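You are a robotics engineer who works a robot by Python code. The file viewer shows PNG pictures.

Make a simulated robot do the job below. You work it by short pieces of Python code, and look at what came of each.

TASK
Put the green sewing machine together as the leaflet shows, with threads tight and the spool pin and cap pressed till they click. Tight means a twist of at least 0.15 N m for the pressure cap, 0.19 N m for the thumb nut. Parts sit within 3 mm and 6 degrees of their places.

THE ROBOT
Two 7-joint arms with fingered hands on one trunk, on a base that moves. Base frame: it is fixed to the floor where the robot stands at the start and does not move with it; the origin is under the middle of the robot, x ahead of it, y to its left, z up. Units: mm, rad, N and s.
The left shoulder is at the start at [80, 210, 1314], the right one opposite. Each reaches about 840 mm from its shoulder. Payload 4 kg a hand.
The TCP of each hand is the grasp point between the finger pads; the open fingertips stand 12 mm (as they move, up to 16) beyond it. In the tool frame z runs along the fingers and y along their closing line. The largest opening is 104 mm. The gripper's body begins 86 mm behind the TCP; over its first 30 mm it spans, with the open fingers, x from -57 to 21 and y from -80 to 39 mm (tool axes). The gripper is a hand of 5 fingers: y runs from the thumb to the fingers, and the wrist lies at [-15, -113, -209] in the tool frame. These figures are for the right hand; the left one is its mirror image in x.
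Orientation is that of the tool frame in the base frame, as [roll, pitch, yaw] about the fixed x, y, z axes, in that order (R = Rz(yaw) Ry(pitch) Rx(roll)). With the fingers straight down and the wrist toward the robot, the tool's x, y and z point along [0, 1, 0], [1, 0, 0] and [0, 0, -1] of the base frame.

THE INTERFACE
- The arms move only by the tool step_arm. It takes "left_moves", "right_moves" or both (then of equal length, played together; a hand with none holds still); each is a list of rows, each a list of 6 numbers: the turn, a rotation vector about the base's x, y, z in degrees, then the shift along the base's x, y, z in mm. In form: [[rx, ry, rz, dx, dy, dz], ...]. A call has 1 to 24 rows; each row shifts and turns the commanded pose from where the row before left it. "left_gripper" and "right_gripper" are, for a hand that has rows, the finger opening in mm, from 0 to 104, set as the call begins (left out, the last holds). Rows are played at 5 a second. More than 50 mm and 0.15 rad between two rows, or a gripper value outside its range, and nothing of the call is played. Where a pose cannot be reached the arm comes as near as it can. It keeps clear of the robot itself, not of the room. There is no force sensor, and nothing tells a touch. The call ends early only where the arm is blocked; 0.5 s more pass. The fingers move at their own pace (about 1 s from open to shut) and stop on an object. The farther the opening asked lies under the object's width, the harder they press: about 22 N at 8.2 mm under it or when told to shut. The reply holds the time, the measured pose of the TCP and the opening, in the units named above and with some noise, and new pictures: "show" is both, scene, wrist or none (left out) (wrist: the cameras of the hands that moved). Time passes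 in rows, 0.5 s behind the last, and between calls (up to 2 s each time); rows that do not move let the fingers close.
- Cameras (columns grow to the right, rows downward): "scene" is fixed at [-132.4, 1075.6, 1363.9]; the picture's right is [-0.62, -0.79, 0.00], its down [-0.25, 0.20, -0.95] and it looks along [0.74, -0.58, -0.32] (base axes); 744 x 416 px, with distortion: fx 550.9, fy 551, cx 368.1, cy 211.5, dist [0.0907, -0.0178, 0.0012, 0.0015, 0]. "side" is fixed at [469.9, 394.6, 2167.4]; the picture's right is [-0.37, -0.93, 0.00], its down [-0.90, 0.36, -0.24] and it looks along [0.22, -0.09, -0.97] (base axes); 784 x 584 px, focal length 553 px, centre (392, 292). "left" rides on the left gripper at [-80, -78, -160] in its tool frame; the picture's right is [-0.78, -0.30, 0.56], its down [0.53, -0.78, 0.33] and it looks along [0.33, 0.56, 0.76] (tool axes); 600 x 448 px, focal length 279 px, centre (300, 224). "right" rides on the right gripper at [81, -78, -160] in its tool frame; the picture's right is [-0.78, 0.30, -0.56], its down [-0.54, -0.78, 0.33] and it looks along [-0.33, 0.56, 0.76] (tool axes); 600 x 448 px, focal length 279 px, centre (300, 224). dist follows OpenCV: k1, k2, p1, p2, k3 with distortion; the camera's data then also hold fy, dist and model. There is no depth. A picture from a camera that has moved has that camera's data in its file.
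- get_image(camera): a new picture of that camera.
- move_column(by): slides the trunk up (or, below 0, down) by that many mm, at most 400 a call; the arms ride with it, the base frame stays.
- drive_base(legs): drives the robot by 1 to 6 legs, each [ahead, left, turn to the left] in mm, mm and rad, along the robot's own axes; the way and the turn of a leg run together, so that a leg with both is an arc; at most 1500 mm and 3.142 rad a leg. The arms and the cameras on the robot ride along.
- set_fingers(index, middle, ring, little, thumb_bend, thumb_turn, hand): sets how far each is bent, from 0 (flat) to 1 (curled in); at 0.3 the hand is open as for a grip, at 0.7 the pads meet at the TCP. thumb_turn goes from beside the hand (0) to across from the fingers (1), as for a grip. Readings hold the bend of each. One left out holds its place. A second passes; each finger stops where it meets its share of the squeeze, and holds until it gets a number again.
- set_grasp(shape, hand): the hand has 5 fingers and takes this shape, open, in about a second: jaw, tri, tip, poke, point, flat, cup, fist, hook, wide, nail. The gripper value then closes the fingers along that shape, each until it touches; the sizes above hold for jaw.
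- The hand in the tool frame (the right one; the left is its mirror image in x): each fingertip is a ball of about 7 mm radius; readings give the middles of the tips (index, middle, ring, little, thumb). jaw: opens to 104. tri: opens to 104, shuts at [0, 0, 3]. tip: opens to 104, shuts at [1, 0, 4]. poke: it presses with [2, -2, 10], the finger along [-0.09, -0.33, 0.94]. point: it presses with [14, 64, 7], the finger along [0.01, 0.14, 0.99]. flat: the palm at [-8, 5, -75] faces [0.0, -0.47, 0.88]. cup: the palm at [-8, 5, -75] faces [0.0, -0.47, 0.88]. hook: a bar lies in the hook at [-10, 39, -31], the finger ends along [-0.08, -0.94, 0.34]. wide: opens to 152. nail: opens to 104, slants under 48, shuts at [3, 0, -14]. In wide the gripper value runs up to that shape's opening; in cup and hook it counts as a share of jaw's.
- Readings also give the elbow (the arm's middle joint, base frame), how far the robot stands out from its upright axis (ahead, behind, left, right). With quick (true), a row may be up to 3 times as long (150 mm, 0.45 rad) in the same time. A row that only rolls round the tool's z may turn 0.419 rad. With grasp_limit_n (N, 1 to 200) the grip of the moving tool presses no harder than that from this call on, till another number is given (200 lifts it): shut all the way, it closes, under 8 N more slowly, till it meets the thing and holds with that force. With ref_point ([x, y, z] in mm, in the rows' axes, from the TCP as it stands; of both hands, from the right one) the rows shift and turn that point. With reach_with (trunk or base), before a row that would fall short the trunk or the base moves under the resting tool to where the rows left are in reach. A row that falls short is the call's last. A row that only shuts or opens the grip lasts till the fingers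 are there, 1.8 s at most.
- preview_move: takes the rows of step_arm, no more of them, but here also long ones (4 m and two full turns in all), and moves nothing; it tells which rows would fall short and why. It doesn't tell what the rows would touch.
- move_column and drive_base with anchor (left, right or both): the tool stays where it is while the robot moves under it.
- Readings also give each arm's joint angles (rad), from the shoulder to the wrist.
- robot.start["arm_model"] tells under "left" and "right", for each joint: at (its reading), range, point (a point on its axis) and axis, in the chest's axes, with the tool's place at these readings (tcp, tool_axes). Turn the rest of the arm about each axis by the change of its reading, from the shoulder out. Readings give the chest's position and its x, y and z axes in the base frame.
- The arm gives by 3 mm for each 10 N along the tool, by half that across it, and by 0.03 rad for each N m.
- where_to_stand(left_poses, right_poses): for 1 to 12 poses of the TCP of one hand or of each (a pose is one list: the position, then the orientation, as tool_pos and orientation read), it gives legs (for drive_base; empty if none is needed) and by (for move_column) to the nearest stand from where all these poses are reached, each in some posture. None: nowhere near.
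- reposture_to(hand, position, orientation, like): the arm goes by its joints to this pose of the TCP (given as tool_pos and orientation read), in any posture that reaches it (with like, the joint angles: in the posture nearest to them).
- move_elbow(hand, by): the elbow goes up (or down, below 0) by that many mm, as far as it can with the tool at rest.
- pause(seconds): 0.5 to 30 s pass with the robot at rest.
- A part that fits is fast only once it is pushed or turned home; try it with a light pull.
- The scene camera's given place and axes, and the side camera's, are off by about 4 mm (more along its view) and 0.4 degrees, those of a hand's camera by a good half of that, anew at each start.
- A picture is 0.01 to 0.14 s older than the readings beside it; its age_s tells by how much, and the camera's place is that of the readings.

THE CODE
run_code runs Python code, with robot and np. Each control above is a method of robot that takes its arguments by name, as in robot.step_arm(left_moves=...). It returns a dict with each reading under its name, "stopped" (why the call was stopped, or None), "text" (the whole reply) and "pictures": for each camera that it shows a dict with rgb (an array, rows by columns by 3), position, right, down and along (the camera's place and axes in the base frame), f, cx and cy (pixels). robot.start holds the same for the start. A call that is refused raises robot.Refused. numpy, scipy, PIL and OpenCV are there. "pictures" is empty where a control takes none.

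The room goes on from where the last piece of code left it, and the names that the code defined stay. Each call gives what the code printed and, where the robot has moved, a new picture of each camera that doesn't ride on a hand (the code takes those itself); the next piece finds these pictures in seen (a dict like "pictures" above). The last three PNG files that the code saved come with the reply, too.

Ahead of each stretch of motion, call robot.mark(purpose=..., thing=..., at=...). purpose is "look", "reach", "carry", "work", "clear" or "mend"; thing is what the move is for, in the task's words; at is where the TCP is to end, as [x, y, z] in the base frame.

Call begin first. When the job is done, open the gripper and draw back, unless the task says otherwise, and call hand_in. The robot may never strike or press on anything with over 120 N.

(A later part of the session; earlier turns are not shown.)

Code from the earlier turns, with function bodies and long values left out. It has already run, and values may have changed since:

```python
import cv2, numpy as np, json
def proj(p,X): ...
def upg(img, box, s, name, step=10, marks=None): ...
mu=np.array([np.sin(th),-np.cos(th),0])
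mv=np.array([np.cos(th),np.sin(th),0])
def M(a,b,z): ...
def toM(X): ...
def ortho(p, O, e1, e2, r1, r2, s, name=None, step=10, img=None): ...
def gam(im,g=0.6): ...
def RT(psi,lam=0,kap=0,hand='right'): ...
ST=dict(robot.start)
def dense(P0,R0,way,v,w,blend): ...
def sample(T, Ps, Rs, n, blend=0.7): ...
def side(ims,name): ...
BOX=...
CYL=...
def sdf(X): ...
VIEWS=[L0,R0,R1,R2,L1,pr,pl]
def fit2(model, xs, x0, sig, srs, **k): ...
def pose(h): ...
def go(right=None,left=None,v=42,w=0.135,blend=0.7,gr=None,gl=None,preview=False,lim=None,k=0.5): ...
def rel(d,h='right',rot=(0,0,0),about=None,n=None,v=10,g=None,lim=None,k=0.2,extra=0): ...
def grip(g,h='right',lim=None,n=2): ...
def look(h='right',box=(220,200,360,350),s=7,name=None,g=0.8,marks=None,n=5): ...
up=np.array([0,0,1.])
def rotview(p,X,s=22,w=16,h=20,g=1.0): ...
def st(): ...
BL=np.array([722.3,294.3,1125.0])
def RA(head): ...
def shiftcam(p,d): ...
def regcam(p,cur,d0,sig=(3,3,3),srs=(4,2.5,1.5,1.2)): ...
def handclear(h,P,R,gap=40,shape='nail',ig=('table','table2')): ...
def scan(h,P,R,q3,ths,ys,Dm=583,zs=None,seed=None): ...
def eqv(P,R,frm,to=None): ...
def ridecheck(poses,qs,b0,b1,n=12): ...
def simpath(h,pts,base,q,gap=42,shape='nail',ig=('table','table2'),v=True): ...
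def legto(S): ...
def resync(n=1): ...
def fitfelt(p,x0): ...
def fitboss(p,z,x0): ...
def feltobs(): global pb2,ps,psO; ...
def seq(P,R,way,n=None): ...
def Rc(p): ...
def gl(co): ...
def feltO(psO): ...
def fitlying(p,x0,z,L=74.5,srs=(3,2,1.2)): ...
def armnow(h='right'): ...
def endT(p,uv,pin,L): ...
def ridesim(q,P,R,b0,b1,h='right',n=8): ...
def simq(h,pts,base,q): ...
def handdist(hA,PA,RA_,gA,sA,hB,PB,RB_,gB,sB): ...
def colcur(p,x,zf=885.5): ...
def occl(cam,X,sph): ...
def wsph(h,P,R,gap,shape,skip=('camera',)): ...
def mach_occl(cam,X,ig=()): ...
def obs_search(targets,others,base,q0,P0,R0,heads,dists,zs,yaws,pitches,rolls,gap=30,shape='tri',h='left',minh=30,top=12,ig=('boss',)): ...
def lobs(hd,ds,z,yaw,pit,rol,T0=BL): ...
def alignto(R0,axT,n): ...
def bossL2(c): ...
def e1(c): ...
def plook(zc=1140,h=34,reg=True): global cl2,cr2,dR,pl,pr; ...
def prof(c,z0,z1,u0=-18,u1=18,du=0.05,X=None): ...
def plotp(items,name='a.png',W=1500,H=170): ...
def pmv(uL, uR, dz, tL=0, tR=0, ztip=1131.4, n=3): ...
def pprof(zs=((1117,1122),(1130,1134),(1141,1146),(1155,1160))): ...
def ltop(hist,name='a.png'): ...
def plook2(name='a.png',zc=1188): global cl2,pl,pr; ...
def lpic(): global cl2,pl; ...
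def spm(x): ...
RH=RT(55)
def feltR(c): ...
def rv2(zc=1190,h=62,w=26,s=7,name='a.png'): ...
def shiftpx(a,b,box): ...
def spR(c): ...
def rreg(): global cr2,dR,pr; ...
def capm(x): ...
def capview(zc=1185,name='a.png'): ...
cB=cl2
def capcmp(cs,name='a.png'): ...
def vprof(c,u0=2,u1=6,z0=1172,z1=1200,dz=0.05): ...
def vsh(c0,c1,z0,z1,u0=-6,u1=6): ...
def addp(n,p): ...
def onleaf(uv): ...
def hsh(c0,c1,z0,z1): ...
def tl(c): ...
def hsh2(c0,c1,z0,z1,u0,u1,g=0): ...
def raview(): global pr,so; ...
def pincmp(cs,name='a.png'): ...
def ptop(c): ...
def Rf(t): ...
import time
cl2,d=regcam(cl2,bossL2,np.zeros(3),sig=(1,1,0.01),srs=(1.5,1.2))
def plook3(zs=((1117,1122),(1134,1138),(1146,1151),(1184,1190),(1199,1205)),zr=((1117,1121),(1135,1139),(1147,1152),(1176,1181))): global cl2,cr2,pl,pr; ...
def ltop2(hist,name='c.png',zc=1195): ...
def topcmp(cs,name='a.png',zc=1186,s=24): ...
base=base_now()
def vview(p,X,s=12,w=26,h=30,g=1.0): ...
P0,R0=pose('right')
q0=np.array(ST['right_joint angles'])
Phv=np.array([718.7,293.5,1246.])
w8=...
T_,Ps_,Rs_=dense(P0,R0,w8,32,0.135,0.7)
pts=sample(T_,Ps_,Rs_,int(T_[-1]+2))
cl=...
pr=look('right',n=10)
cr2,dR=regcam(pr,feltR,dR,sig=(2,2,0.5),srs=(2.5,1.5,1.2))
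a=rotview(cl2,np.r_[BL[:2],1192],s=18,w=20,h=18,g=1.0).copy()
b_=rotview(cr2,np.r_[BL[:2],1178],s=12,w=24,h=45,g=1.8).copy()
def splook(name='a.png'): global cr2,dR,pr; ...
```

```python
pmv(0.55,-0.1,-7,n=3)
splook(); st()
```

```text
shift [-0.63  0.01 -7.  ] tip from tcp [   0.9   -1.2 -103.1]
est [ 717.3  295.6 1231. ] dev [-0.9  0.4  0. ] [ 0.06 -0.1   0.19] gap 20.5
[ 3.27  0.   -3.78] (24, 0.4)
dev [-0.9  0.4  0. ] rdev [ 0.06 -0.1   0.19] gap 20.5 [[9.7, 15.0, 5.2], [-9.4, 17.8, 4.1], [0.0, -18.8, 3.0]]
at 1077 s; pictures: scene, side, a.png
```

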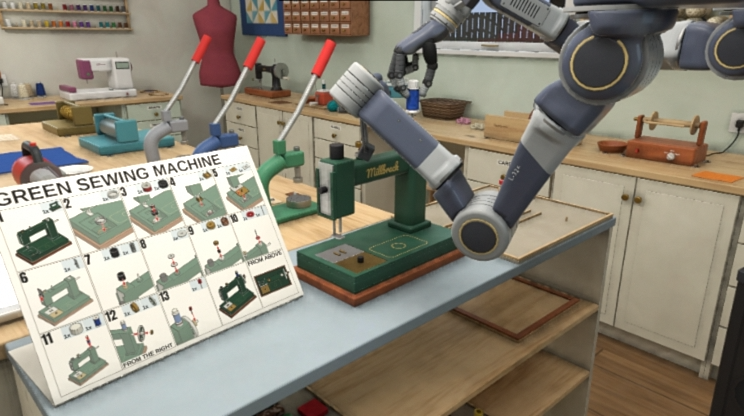

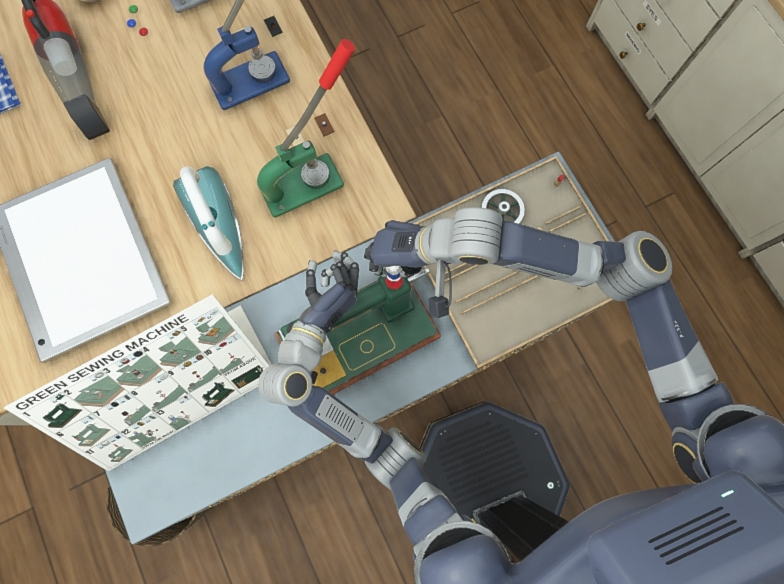

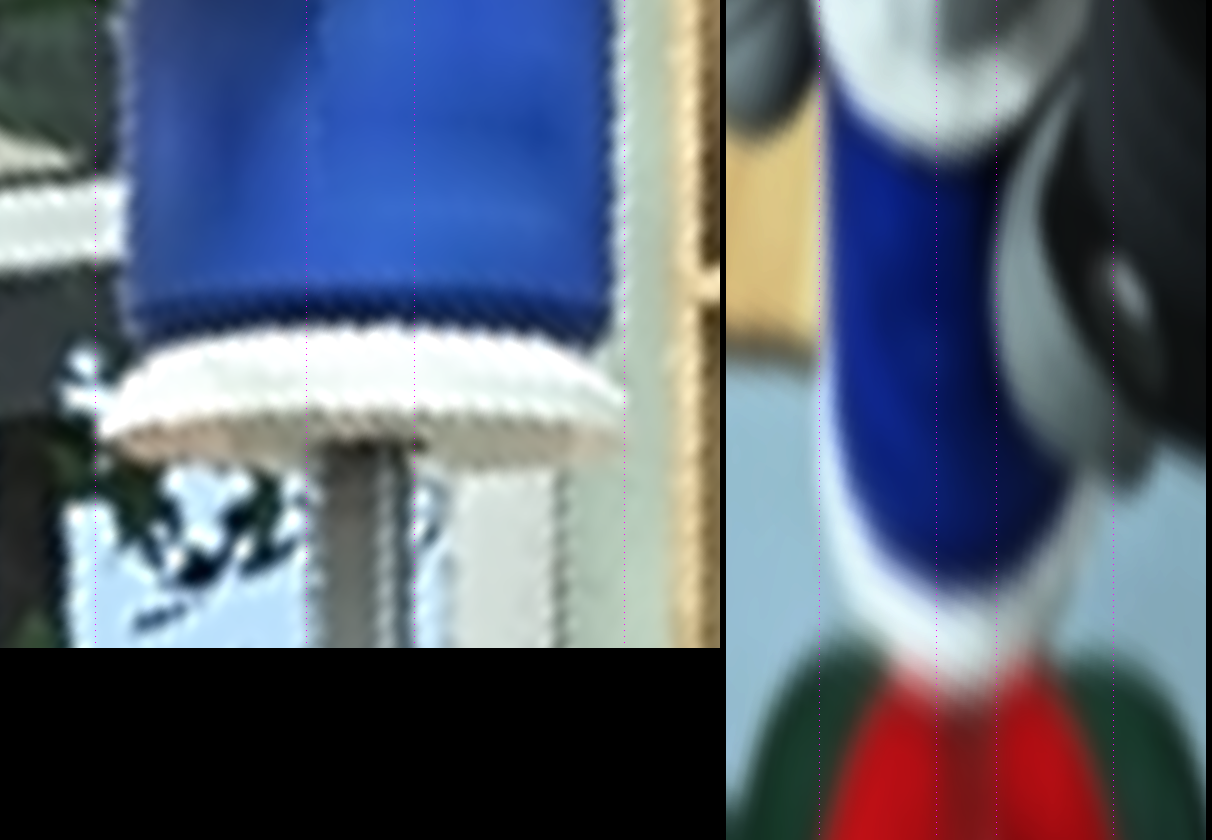

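```python
P0,R0=pose('right')
go(right=[(P0+[0.3,-0.2,-40],R0,12),(P0+[0.3,-0.2,-49],R0,4)])
lpic(); st()
a=rotview(cl2,np.r_[BL[:2],1188],s=18,w=26,h=20,g=1.2).copy()
for xx in (-10.8,-3,3,10.8): a[::6,int((26+xx)*18)]=(255,0,255)
pr=look('right',n=10)
side([a,upg(gam(pr['rgb'],1.5),(270,230,340,310),9,None)],'a.png')
```

```text
right n 7 at [ 716.7  296.  1182.7] err [-0.9  0.5  0.7] [-0.01 -0.    0.36] gap 20.5 q [ 0.01  1.49 -1.13  1.19  1.22 -1.3   0.14] elb [ 555.  -65. 1280.]
dev [-0.4  0.3  0.4] rdev [-0.   -0.    0.18] gap 20.5 [[9.7, 15.0, 5.2], [-9.4, 17.8, 4.1], [0.0, -18.8, 3.0]]
at 1079 s; pictures: scene, side, a.png
```

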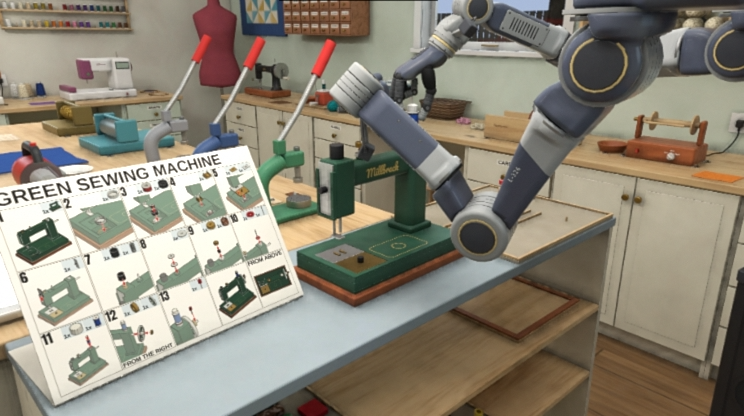

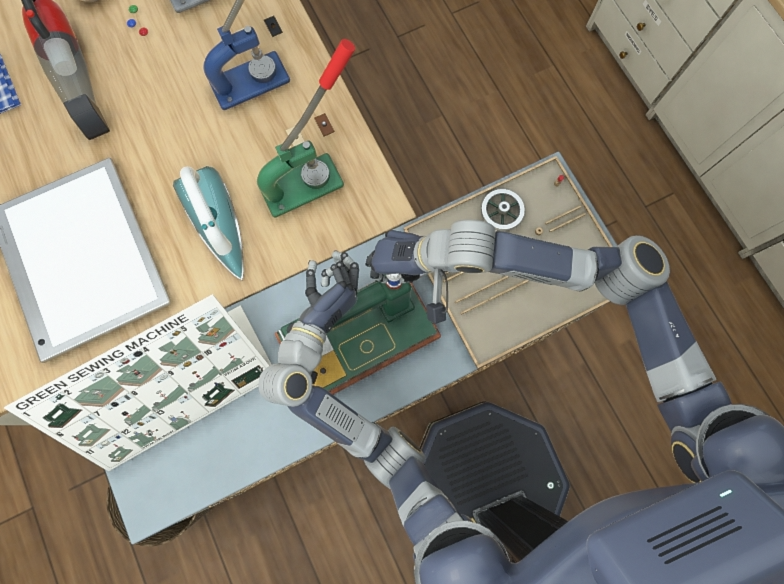

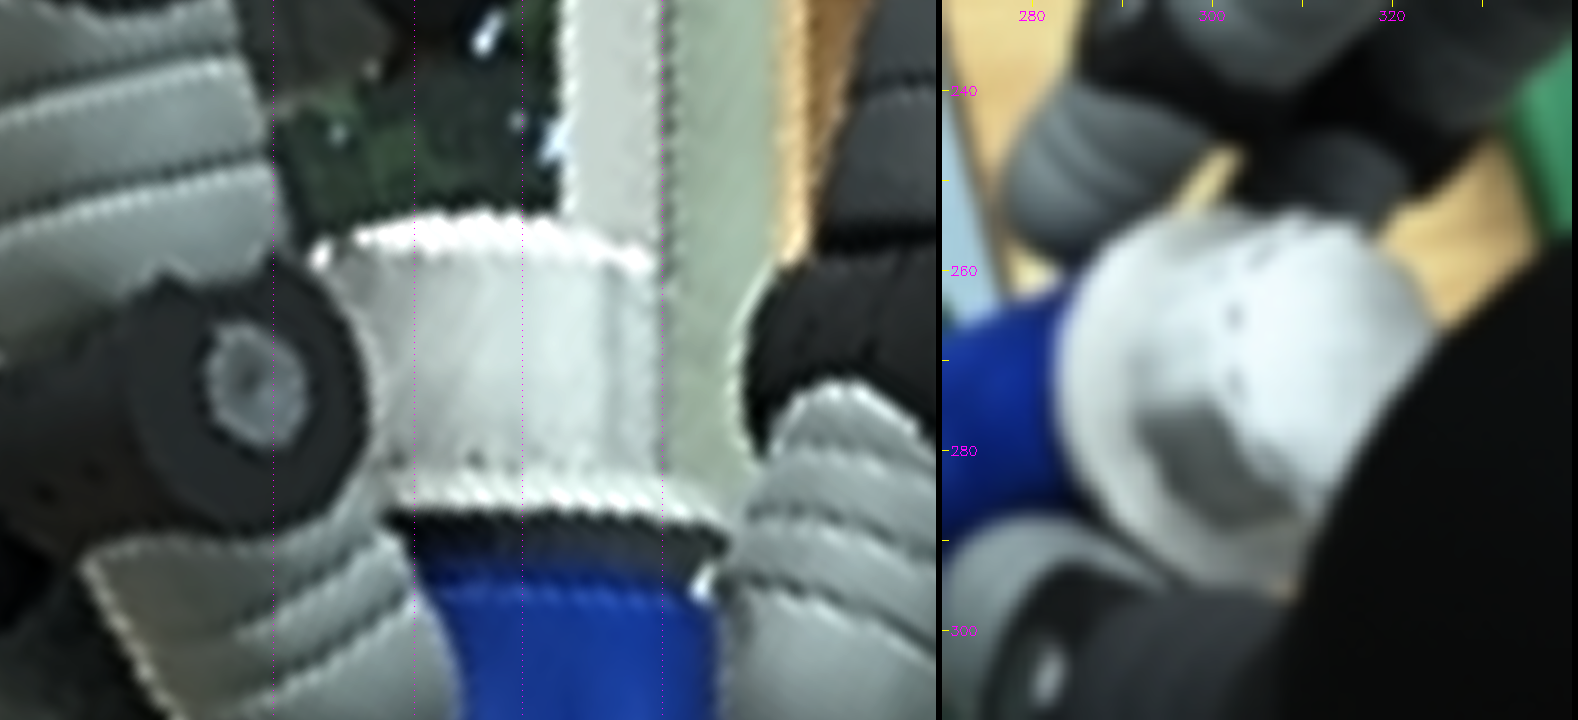

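```python
rel([0,0,-8.7],n=4,k=0)
lpic(); st(); cN1=cl2
def capcmp2(cs,name='a.png',s=14):
    ims=[]
    for c in cs:
        a=rotview(c,np.r_[BL[:2],1182],s=s,w=19,h=16,g=1.3).copy()
        for z in (1195,1190,1180):
            a[int((1182+1.3*16-z)*s),::8]=(0,255,255)
        b=rotview(c,np.r_[BL[:2],1126],s=s,w=19,h=7,g=1.0).copy()
        b[int((1126+1.3*7-1127)*s),::8]=(0,255,255)
        ims.append(np.vstack([a,b]))
    side(ims,name)
capcmp2([cB,cN1])
```

```text
est [ 717.2  295.7 1173.6] dev [0.3 0.3 0.2] [-0.05  0.03  0.15] gap 20.5
dev [0.3 0.3 0.2] rdev [-0.05  0.03  0.15] gap 20.5 [[9.7, 15.0, 5.2], [-9.4, 17.8, 4.1], [0.0, -18.8, 3.0]]
at 1080 s; pictures: scene, side, a.png
```

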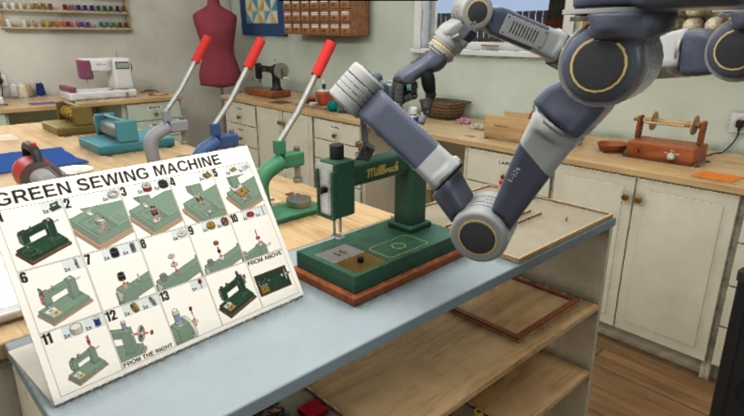

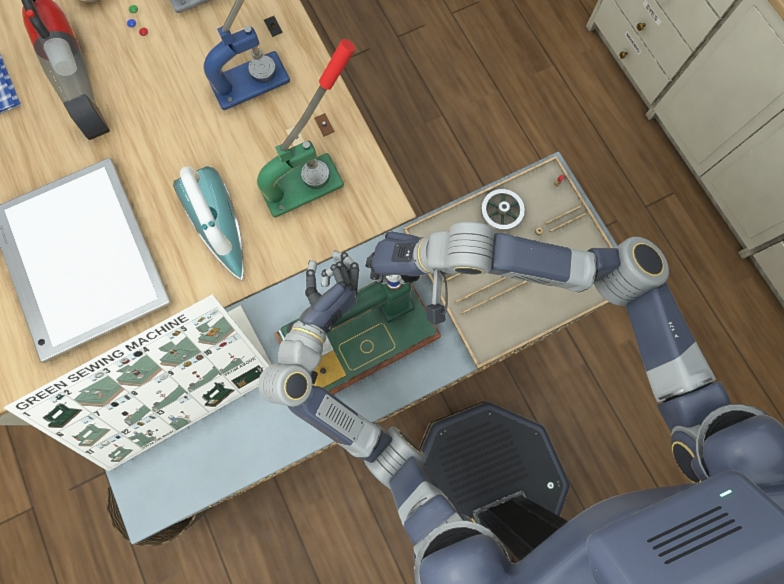

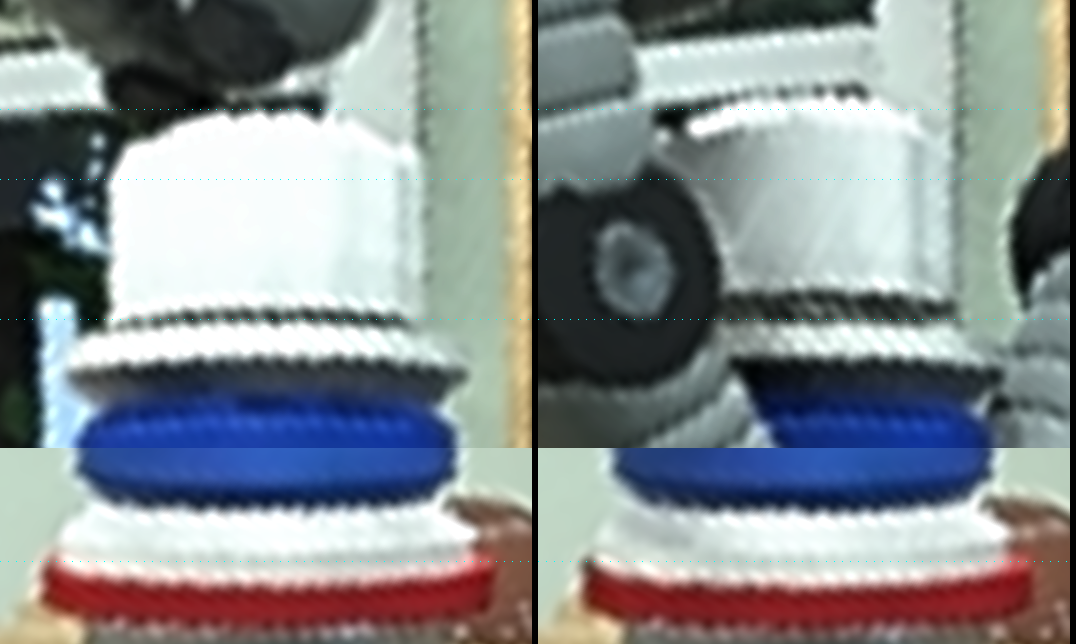

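```python
robot.mark(purpose='clear',thing='spool',at=[717.2,295.7,1218])
grip(42)
lpic(); cN2=cl2
P0,R0=pose('right')
go(right=[(np.r_[P0[:2],1219],R0)],v=16,k=0)
robot.mark(purpose='reach',thing='white cap',at=[713.8,271,1215])
go(right=[(np.array([713.8,271.5,1215.]),RH)],v=14,gr=29)
CYL['spool']=(722.3,294.3,15,1127,1193); CYL.pop('pin')
lpic(); cN3=cl2
pr=look('right',n=10); cr2,dR=regcam(pr,spR,np.array([1.,-1,-3]),sig=(2,2,0.5),srs=(2.5,1.5,1.2)); print(dR.round(2),fit2.info)
capview(zc=1190,name='b.png'); capcmp2([cB,cN2,cN3]); st()
```

```text
gap 42.3 tips [9.1, 27.0, 3.8] [-0.9, -29.3, 3.5] dev [ 0.4  0.5 -0.1]
right n 5 at [ 716.8  295.8 1219.2] err [-0.3  0.1  0.2] [0.04 0.   0.17] gap 42.3 q [-0.    1.56 -1.09  1.15  1.26 -1.35  0.13] elb [ 557.  -63. 1302.]
right n 4 at [ 715.   271.3 1214.4] err [ 1.2 -0.2 -0.6] [ 0.22 -0.15  0.04] gap 27.6 q [ 0.07  1.52 -1.08  1.23  1.26 -1.37  0.13] elb [ 551.  -80. 1293.]
[ 3.91 -1.1  -2.86] (28, 0.28)
dev [ 0.6 -0.1 -0.3] rdev [ 0.11 -0.08  0.02] gap 27.6 [[8.9, 21.5, 3.5], [-9.1, 21.3, 4.5], [0.9, -22.0, 2.9]]
at 1084 s; pictures: scene, side, b.png, a.png
```

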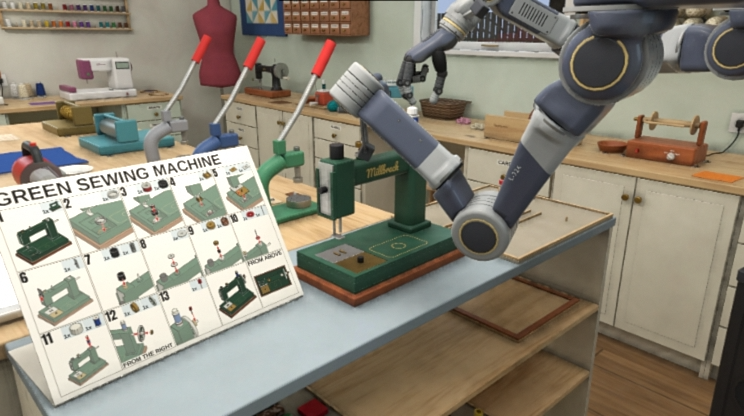

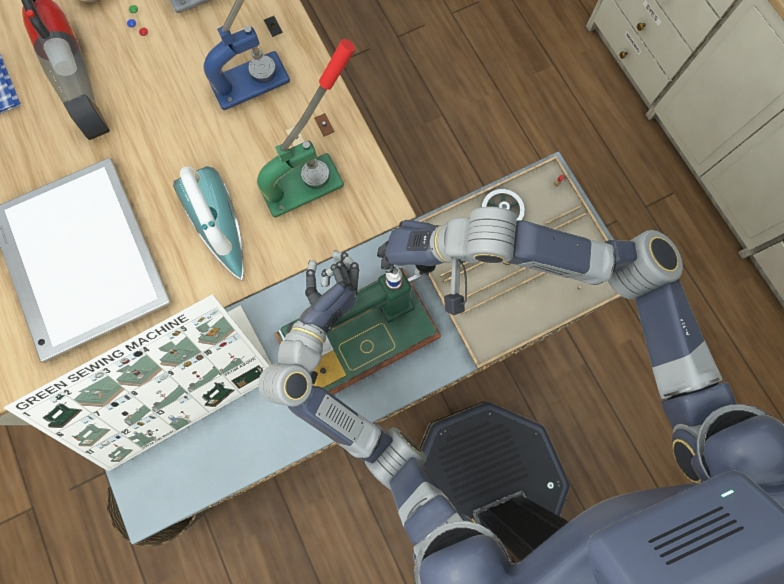

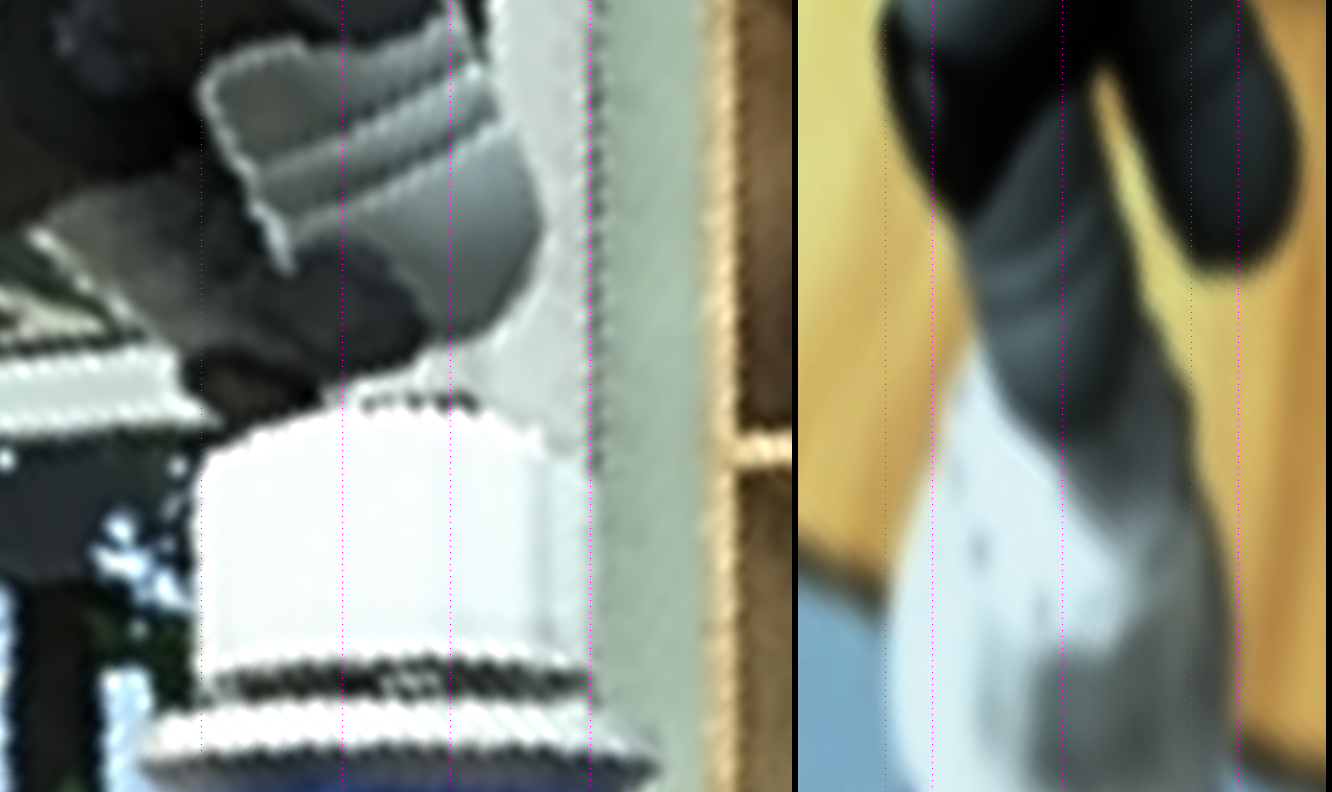

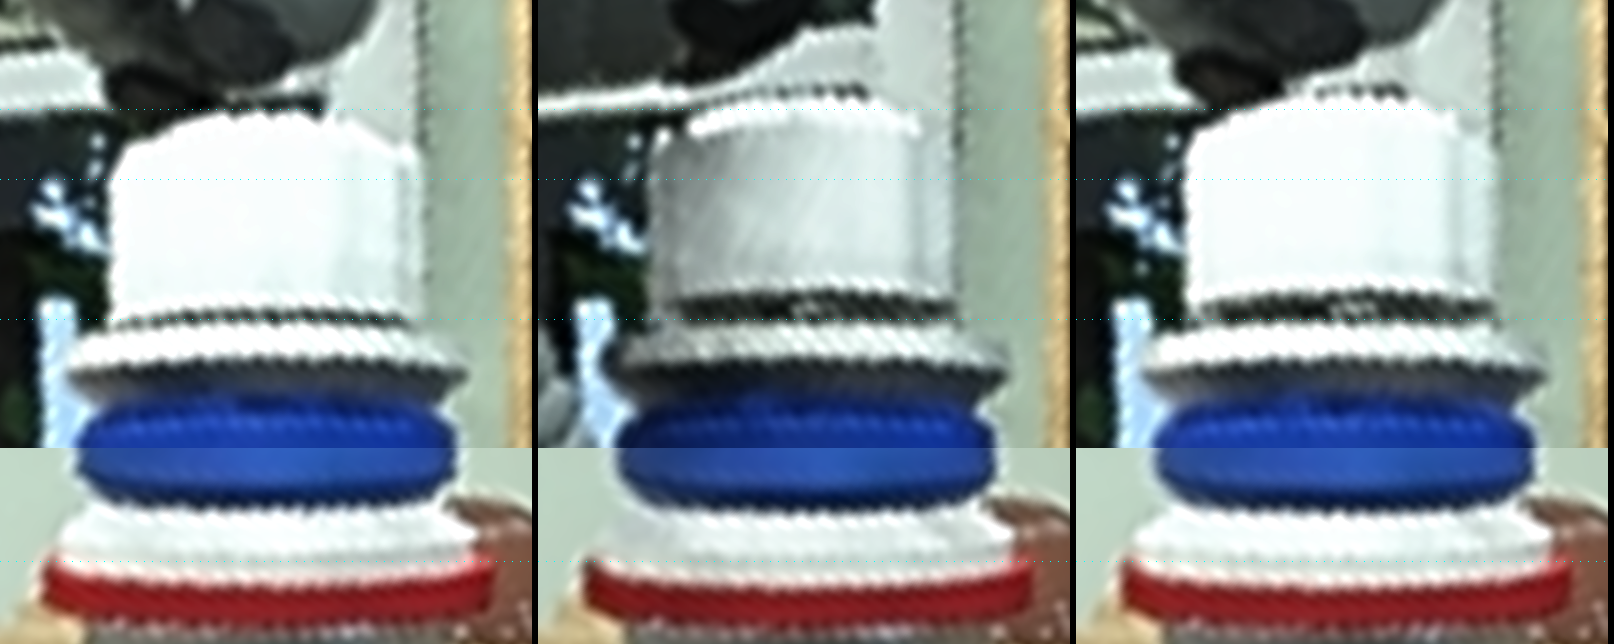

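```python
robot.mark(purpose='work',thing='white cap',at=[714,271.5,1199])
P0,R0=pose('right')
go(right=[(P0+[0,0,-5],R0,4),(P0+[0,0,-15.5],R0,2.5)],k=0)
lpic(); cN4=cl2; st()
rel([0,0,15],n=3,k=0)
lpic(); cN5=cl2
capcmp2([cN3,cN4,cN5]); print(tl(cN3),tl(cN4),tl(cN5))
```

```text
right n 7 at [ 714.3  272.6 1209.8] err [-0.1  1.3 10.6] [ 1.06 -0.5  -0.01] gap 27.6 q [ 0.07  1.5  -1.08  1.25  1.24 -1.34  0.13] elb [ 553.  -86. 1289.]
dev [-0.1  1.3 10.6] rdev [ 1.06 -0.5  -0.01] gap 27.6 [[7.9, 19.4, 4.0], [-8.1, 21.4, 4.0], [0.9, -22.0, 2.9]]
est [ 714.4  271.4 1214.2] dev [-0.8  1.4  0.6] [-0.15  0.21  0.13] gap 28.1
(0.1, -0.05, [0.35, 1.45, 1.15]) (-0.85, -0.25, [0.05, 0.0, 0.0]) (-0.05, -0.45, [0.05, 0.05, 0.05])
at 1087 s; pictures: scene, side, a.png
```

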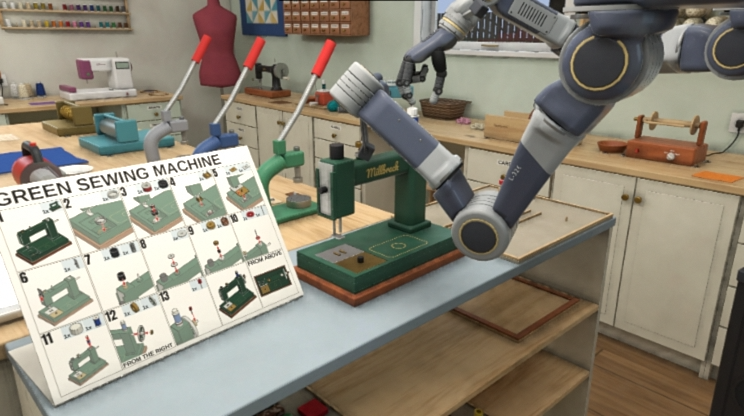

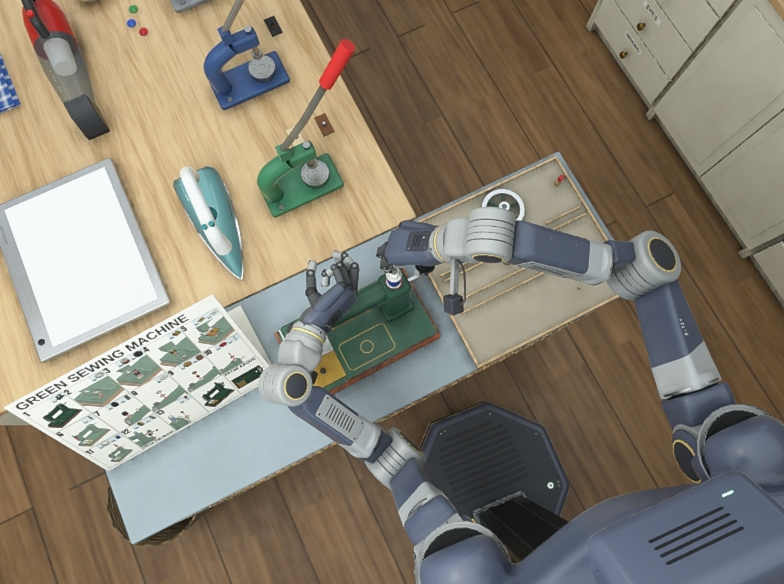

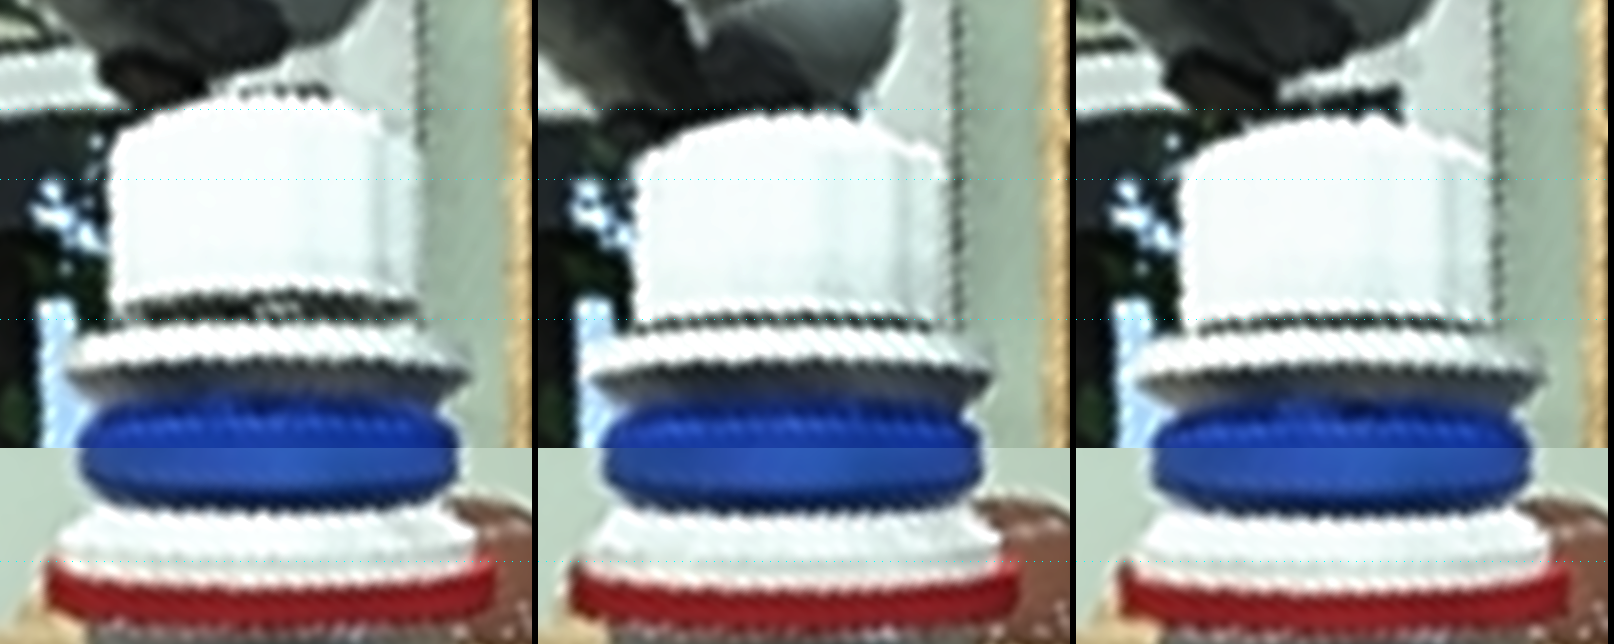

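```python
robot.mark(purpose='reach',thing='white cap',at=[719.5,292.5,1196.6])
go(right=[(np.array([717.5,286,1217.]),RH),(np.array([719.5,292.5,1211.]),RH),(np.array([719.5,292.5,1196.6]),RH,8)],v=14,gr=36,blend=0.5)
robot.mark(purpose='work',thing='white cap',at=[719.5,292.5,1200])
grip(10,lim=2.5,n=3)
lpic(); cP0=cl2
rel([0,0,4],n=3,k=0)
lpic(); cP1=cl2
capcmp2([cN5,cP0,cP1]); st(); print(tl(cP0),tl(cP1))
```

```text
right n 5 at [ 720.   292.1 1196. ] err [ 0.5 -0.4 -0.6] [-0.05  0.15  0.09] gap 34.6 q [ 0.01  1.52 -1.12  1.17  1.24 -1.32  0.13] elb [ 555.  -63. 1291.]
gap 16.4 tips [8.7, 14.8, 4.4] [0.1, -15.5, 3.0] dev [-0.1  0.  -0.2]
est [ 719.7  292.3 1200.3] dev [-0.4  0.8 -1.2] [-0.04  0.08  0.08] gap 16.4
dev [-0.4  0.8 -1.2] rdev [-0.04  0.08  0.08] gap 16.4 [[8.7, 14.8, 4.4], [-9.6, 14.3, 4.2], [0.1, -15.5, 3.0]]
(0.35, 0.05, [0.1, 0.1, 0.0]) (0.25, 0.0, [0.1, 0.15, 0.05])
at 1091 s; pictures: scene, side, a.png
```

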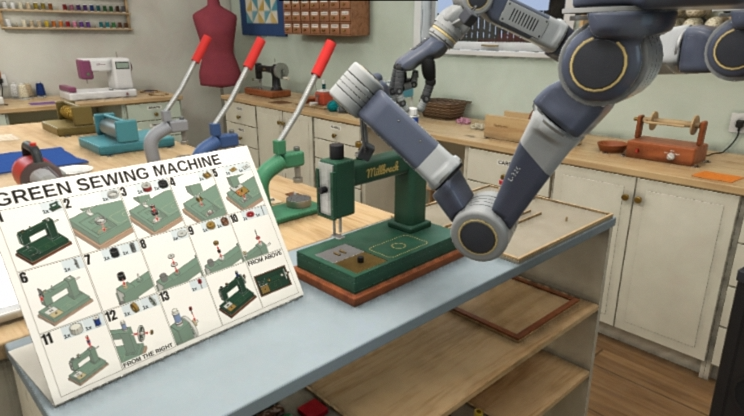

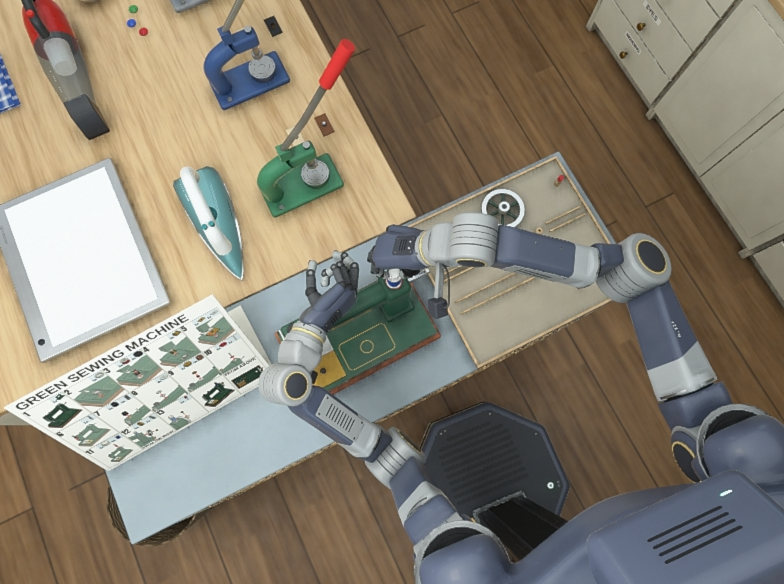

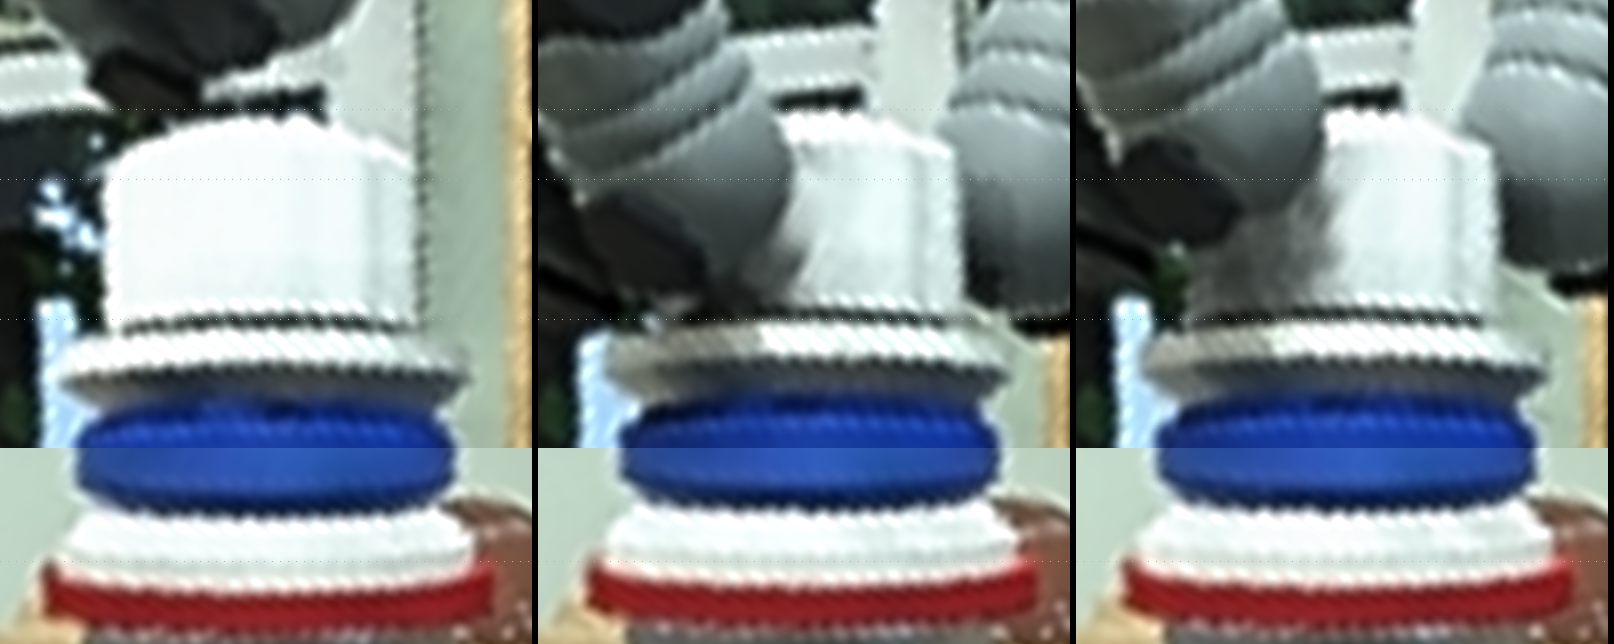

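```python
for k in ('pillar','shaft','arm','plinth','base','bed','pressbase','press','lever','table','table2','rails'): print(k,BOX[k])
SE=np.array([728.9,215,1073.8]); print(toM(SE))
c=[]
for i,p in enumerate(VIEWS):
    try:
        q=proj(p,np.array([SE]))[0]; d=SE-p['position']
        if d@p['along']>0 and 20<q[0]<580 and 20<q[1]<428 and np.linalg.norm(d)<330: c.append((i,round(np.linalg.norm(d)),q.round().tolist(),(d/np.linalg.norm(d)).round(2).tolist()))
    except Exception as e: pass
print(len(VIEWS),len(c))
for x in c[-60:]: print(x)
```

```text
pillar (238, 292, 77, 129, 930, 1116)
shaft (292, 345, 96, 109, 1068, 1080)
arm (78, 240, 82, 124, 1063, 1113)
plinth (229, 301, 66, 140, 930, 943)
base (-9, 326, -8, 178, 880, 896)
bed (-1, 318, 0, 171, 896, 930.5)
pressbase (110, 302, 436, 545, 881, 898)
press (120, 275, 462, 520, 898, 1085)
lever (215, 420, 465, 520, 1060, 1350)
table (-520, 810, -115, 290, 700, 881)
table2 (-900, 425, 285, 1500, 700, 881)
rails (20, 28, 78.5, 126, 1014, 1105)
[ 344.023  101.568 1073.8  ]
531 63
(77, 330, [485.0, 281.0], [0.85, 0.32, 0.41])
(78, 330, [485.0, 281.0], [0.85, 0.32, 0.41])
(81, 329, [476.0, 281.0], [0.86, 0.32, 0.39])
(116, 193, [568.0, 391.0], [0.89, 0.35, -0.28])
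(123, 328, [321.0, 215.0], [0.93, 0.04, 0.35])
(378, 276, [294.0, 339.0], [0.42, -0.58, -0.7])
(379, 272, [303.0, 341.0], [0.41, -0.57, -0.71])
(380, 271, [305.0, 341.0], [0.42, -0.57, -0.71])
(381, 295, [300.0, 346.0], [0.35, -0.43, -0.83])
(395, 193, [33.0, 350.0], [0.94, -0.13, -0.33])
(396, 195, [27.0, 352.0], [0.93, -0.14, -0.34])
(397, 195, [27.0, 352.0], [0.93, -0.14, -0.34])
(398, 192, [33.0, 378.0], [0.94, -0.16, -0.31])
(407, 261, [204.0, 386.0], [0.31, 0.03, -0.95])
(408, 232, [212.0, 396.0], [0.35, 0.01, -0.94])
(409, 227, [218.0, 395.0], [0.36, 0.02, -0.93])
(410, 225, [218.0, 396.0], [0.36, 0.02, -0.93])
(411, 262, [203.0, 389.0], [0.31, 0.02, -0.95])
(461, 168, [30.0, 325.0], [0.96, 0.07, -0.28])
(462, 168, [34.0, 327.0], [0.96, 0.07, -0.27])
(463, 167, [38.0, 329.0], [0.96, 0.07, -0.26])
(464, 166, [41.0, 331.0], [0.97, 0.07, -0.25])
(465, 166, [49.0, 334.0], [0.97, 0.07, -0.23])
(466, 166, [49.0, 334.0], [0.97, 0.07, -0.23])
(469, 171, [21.0, 249.0], [0.89, 0.21, -0.4])
(470, 169, [29.0, 253.0], [0.9, 0.21, -0.38])
(471, 168, [35.0, 257.0], [0.91, 0.21, -0.37])
(489, 323, [246.0, 376.0], [0.37, -0.18, -0.91])
(490, 319, [247.0, 377.0], [0.38, -0.18, -0.91])
(491, 316, [249.0, 376.0], [0.38, -0.18, -0.91])
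(492, 312, [251.0, 376.0], [0.39, -0.18, -0.9])
(493, 326, [246.0, 352.0], [0.39, -0.11, -0.92])
(494, 323, [246.0, 375.0], [0.37, -0.18, -0.91])
(495, 324, [247.0, 377.0], [0.38, -0.18, -0.91])
(496, 319, [250.0, 377.0], [0.38, -0.18, -0.91])
(497, 327, [247.0, 351.0], [0.39, -0.11, -0.91])
(498, 323, [247.0, 377.0], [0.38, -0.18, -0.91])
(499, 317, [249.0, 378.0], [0.38, -0.19, -0.91])
(500, 323, [247.0, 377.0], [0.37, -0.18, -0.91])
(501, 318, [248.0, 379.0], [0.38, -0.19, -0.91])
(502, 295, [261.0, 381.0], [0.41, -0.2, -0.89])
(506, 227, [528.0, 334.0], [0.35, 0.34, -0.87])
(507, 222, [502.0, 294.0], [0.52, 0.25, -0.82])
(508, 211, [491.0, 284.0], [0.55, 0.26, -0.79])
(509, 211, [493.0, 284.0], [0.55, 0.26, -0.8])
(510, 211, [493.0, 284.0], [0.55, 0.25, -0.8])
(511, 211, [493.0, 284.0], [0.55, 0.25, -0.8])
(512, 216, [499.0, 289.0], [0.53, 0.25, -0.81])
(513, 227, [510.0, 298.0], [0.51, 0.24, -0.83])
(515, 161, [59.0, 353.0], [0.99, 0.05, -0.15])
(516, 161, [59.0, 353.0], [0.99, 0.05, -0.15])
(517, 161, [63.0, 340.0], [0.98, 0.07, -0.17])
(518, 161, [67.0, 341.0], [0.99, 0.07, -0.16])
(519, 161, [74.0, 345.0], [0.99, 0.07, -0.14])
(520, 160, [80.0, 347.0], [0.99, 0.07, -0.12])
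(522, 166, [21.0, 251.0], [0.91, 0.21, -0.36])
(523, 164, [35.0, 257.0], [0.92, 0.21, -0.33])
(524, 251, [362.0, 20.0], [0.89, 0.32, -0.32])
(529, 302, [259.0, 382.0], [0.41, -0.21, -0.89])
(530, 328, [244.0, 353.0], [0.38, -0.12, -0.92])
at 1091 s; pictures: none, as the robot has not moved
```

```python
ims=[]
for i in (466,520,471):
    ims.append(gam(ortho(VIEWS[i],M(0,101.6,0),mu,up,(275,360),(1055,1095),10),0.8))
a=np.vstack(ims)
ims=[]
for i in (410,511,379):
    ims.append(gam(ortho(VIEWS[i],M(0,0,1077),mu,mv,(275,360),(82,122),10),0.8))
b=np.vstack(ims)
side([a,b],'a.png')
```

```text
at 1091 s; pictures: a.png
```

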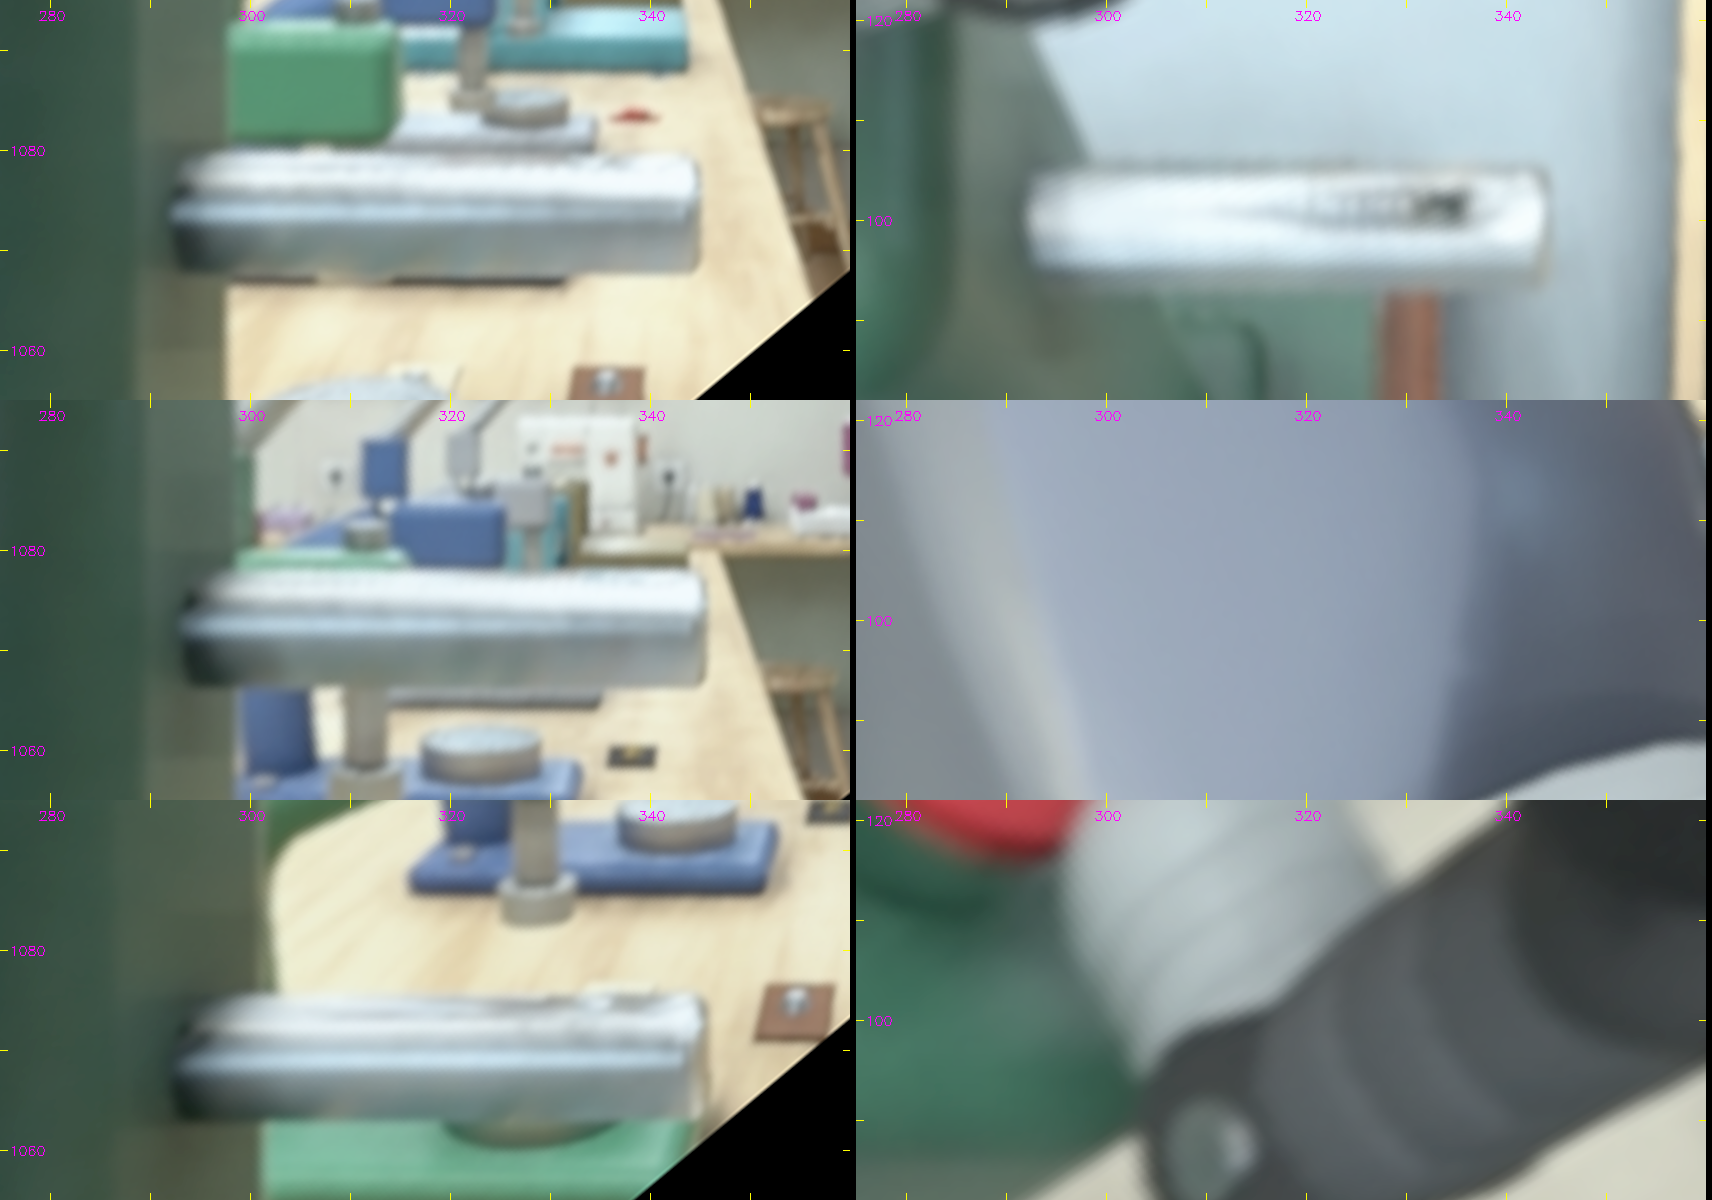

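```python
print(ST['left_joint angles'],pose('left'))
```

```text
[0.269, 0.604, 0.227, 1.681, 1.094, -1.487, -2.276] (array([ 781.878,  402.814, 1199.615]), array([[ 0.225, -0.086,  0.971],
       [-0.02 , -0.996, -0.083],
       [ 0.974, -0.001, -0.226]]))
at 1091 s; pictures: none, as the robot has not moved
```

```python
RW=RA(96.75); RC=RT(6.75)
BOX['wheelM']=(293,307,49,154,1021,1127)
others=[('right',M(345,101.6,1074),RW,25,'tri'),('right',M(400,101.6,1074),RW,25,'tri'),('right',M(318,101.6,1074),RW,25,'tri'),('right',M(339,101.6,1120),RC,10,'nail'),('right',M(339,101.6,1085),RC,10,'nail')]
targets=[M(345,101.6,1074),M(334,101.6,1088),M(322,101.6,1074),M(365,101.6,1074)]
PL,RL=pose('left'); qL=np.array(ST['left_joint angles'])
t=time.time()
res=obs_search(targets,others,base,qL,PL,RL,heads=(0,8,16),dists=(150,180,220),zs=(1080,1110,1140),yaws=(-10,10,30,50,70),pitches=(-50,-30,-13,10,30),rolls=(-60,-30,0,30,60),ig=('shaft','wheelM'),top=20)
print(time.time()-t,len(res))
```

```text
(np.float64(4.0), 16, 180, 1110, 50, 30, -60, [656.0, 332.0, 1124.0], 32, 25, 110, [513.0, 115.0], [-0.3, 0.07, -0.43, 1.92, 1.66, 1.31, -2.43])
(np.float64(4.52), 16, 220, 1110, 50, 30, -60, [618.0, 321.0, 1124.0], 47, 54, 149, [500.0, 109.0], [-0.18, -0.01, -0.67, 1.98, 1.58, 1.4, -2.42])
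(np.float64(4.57), 16, 220, 1080, 50, 30, -60, [618.0, 321.0, 1094.0], 64, 45, 147, [455.0, 88.0], [0.07, -0.08, -0.87, 1.91, 1.52, 1.34, -2.31])
1.1720643043518066 3
at 1091 s; pictures: none, as the robot has not moved
```

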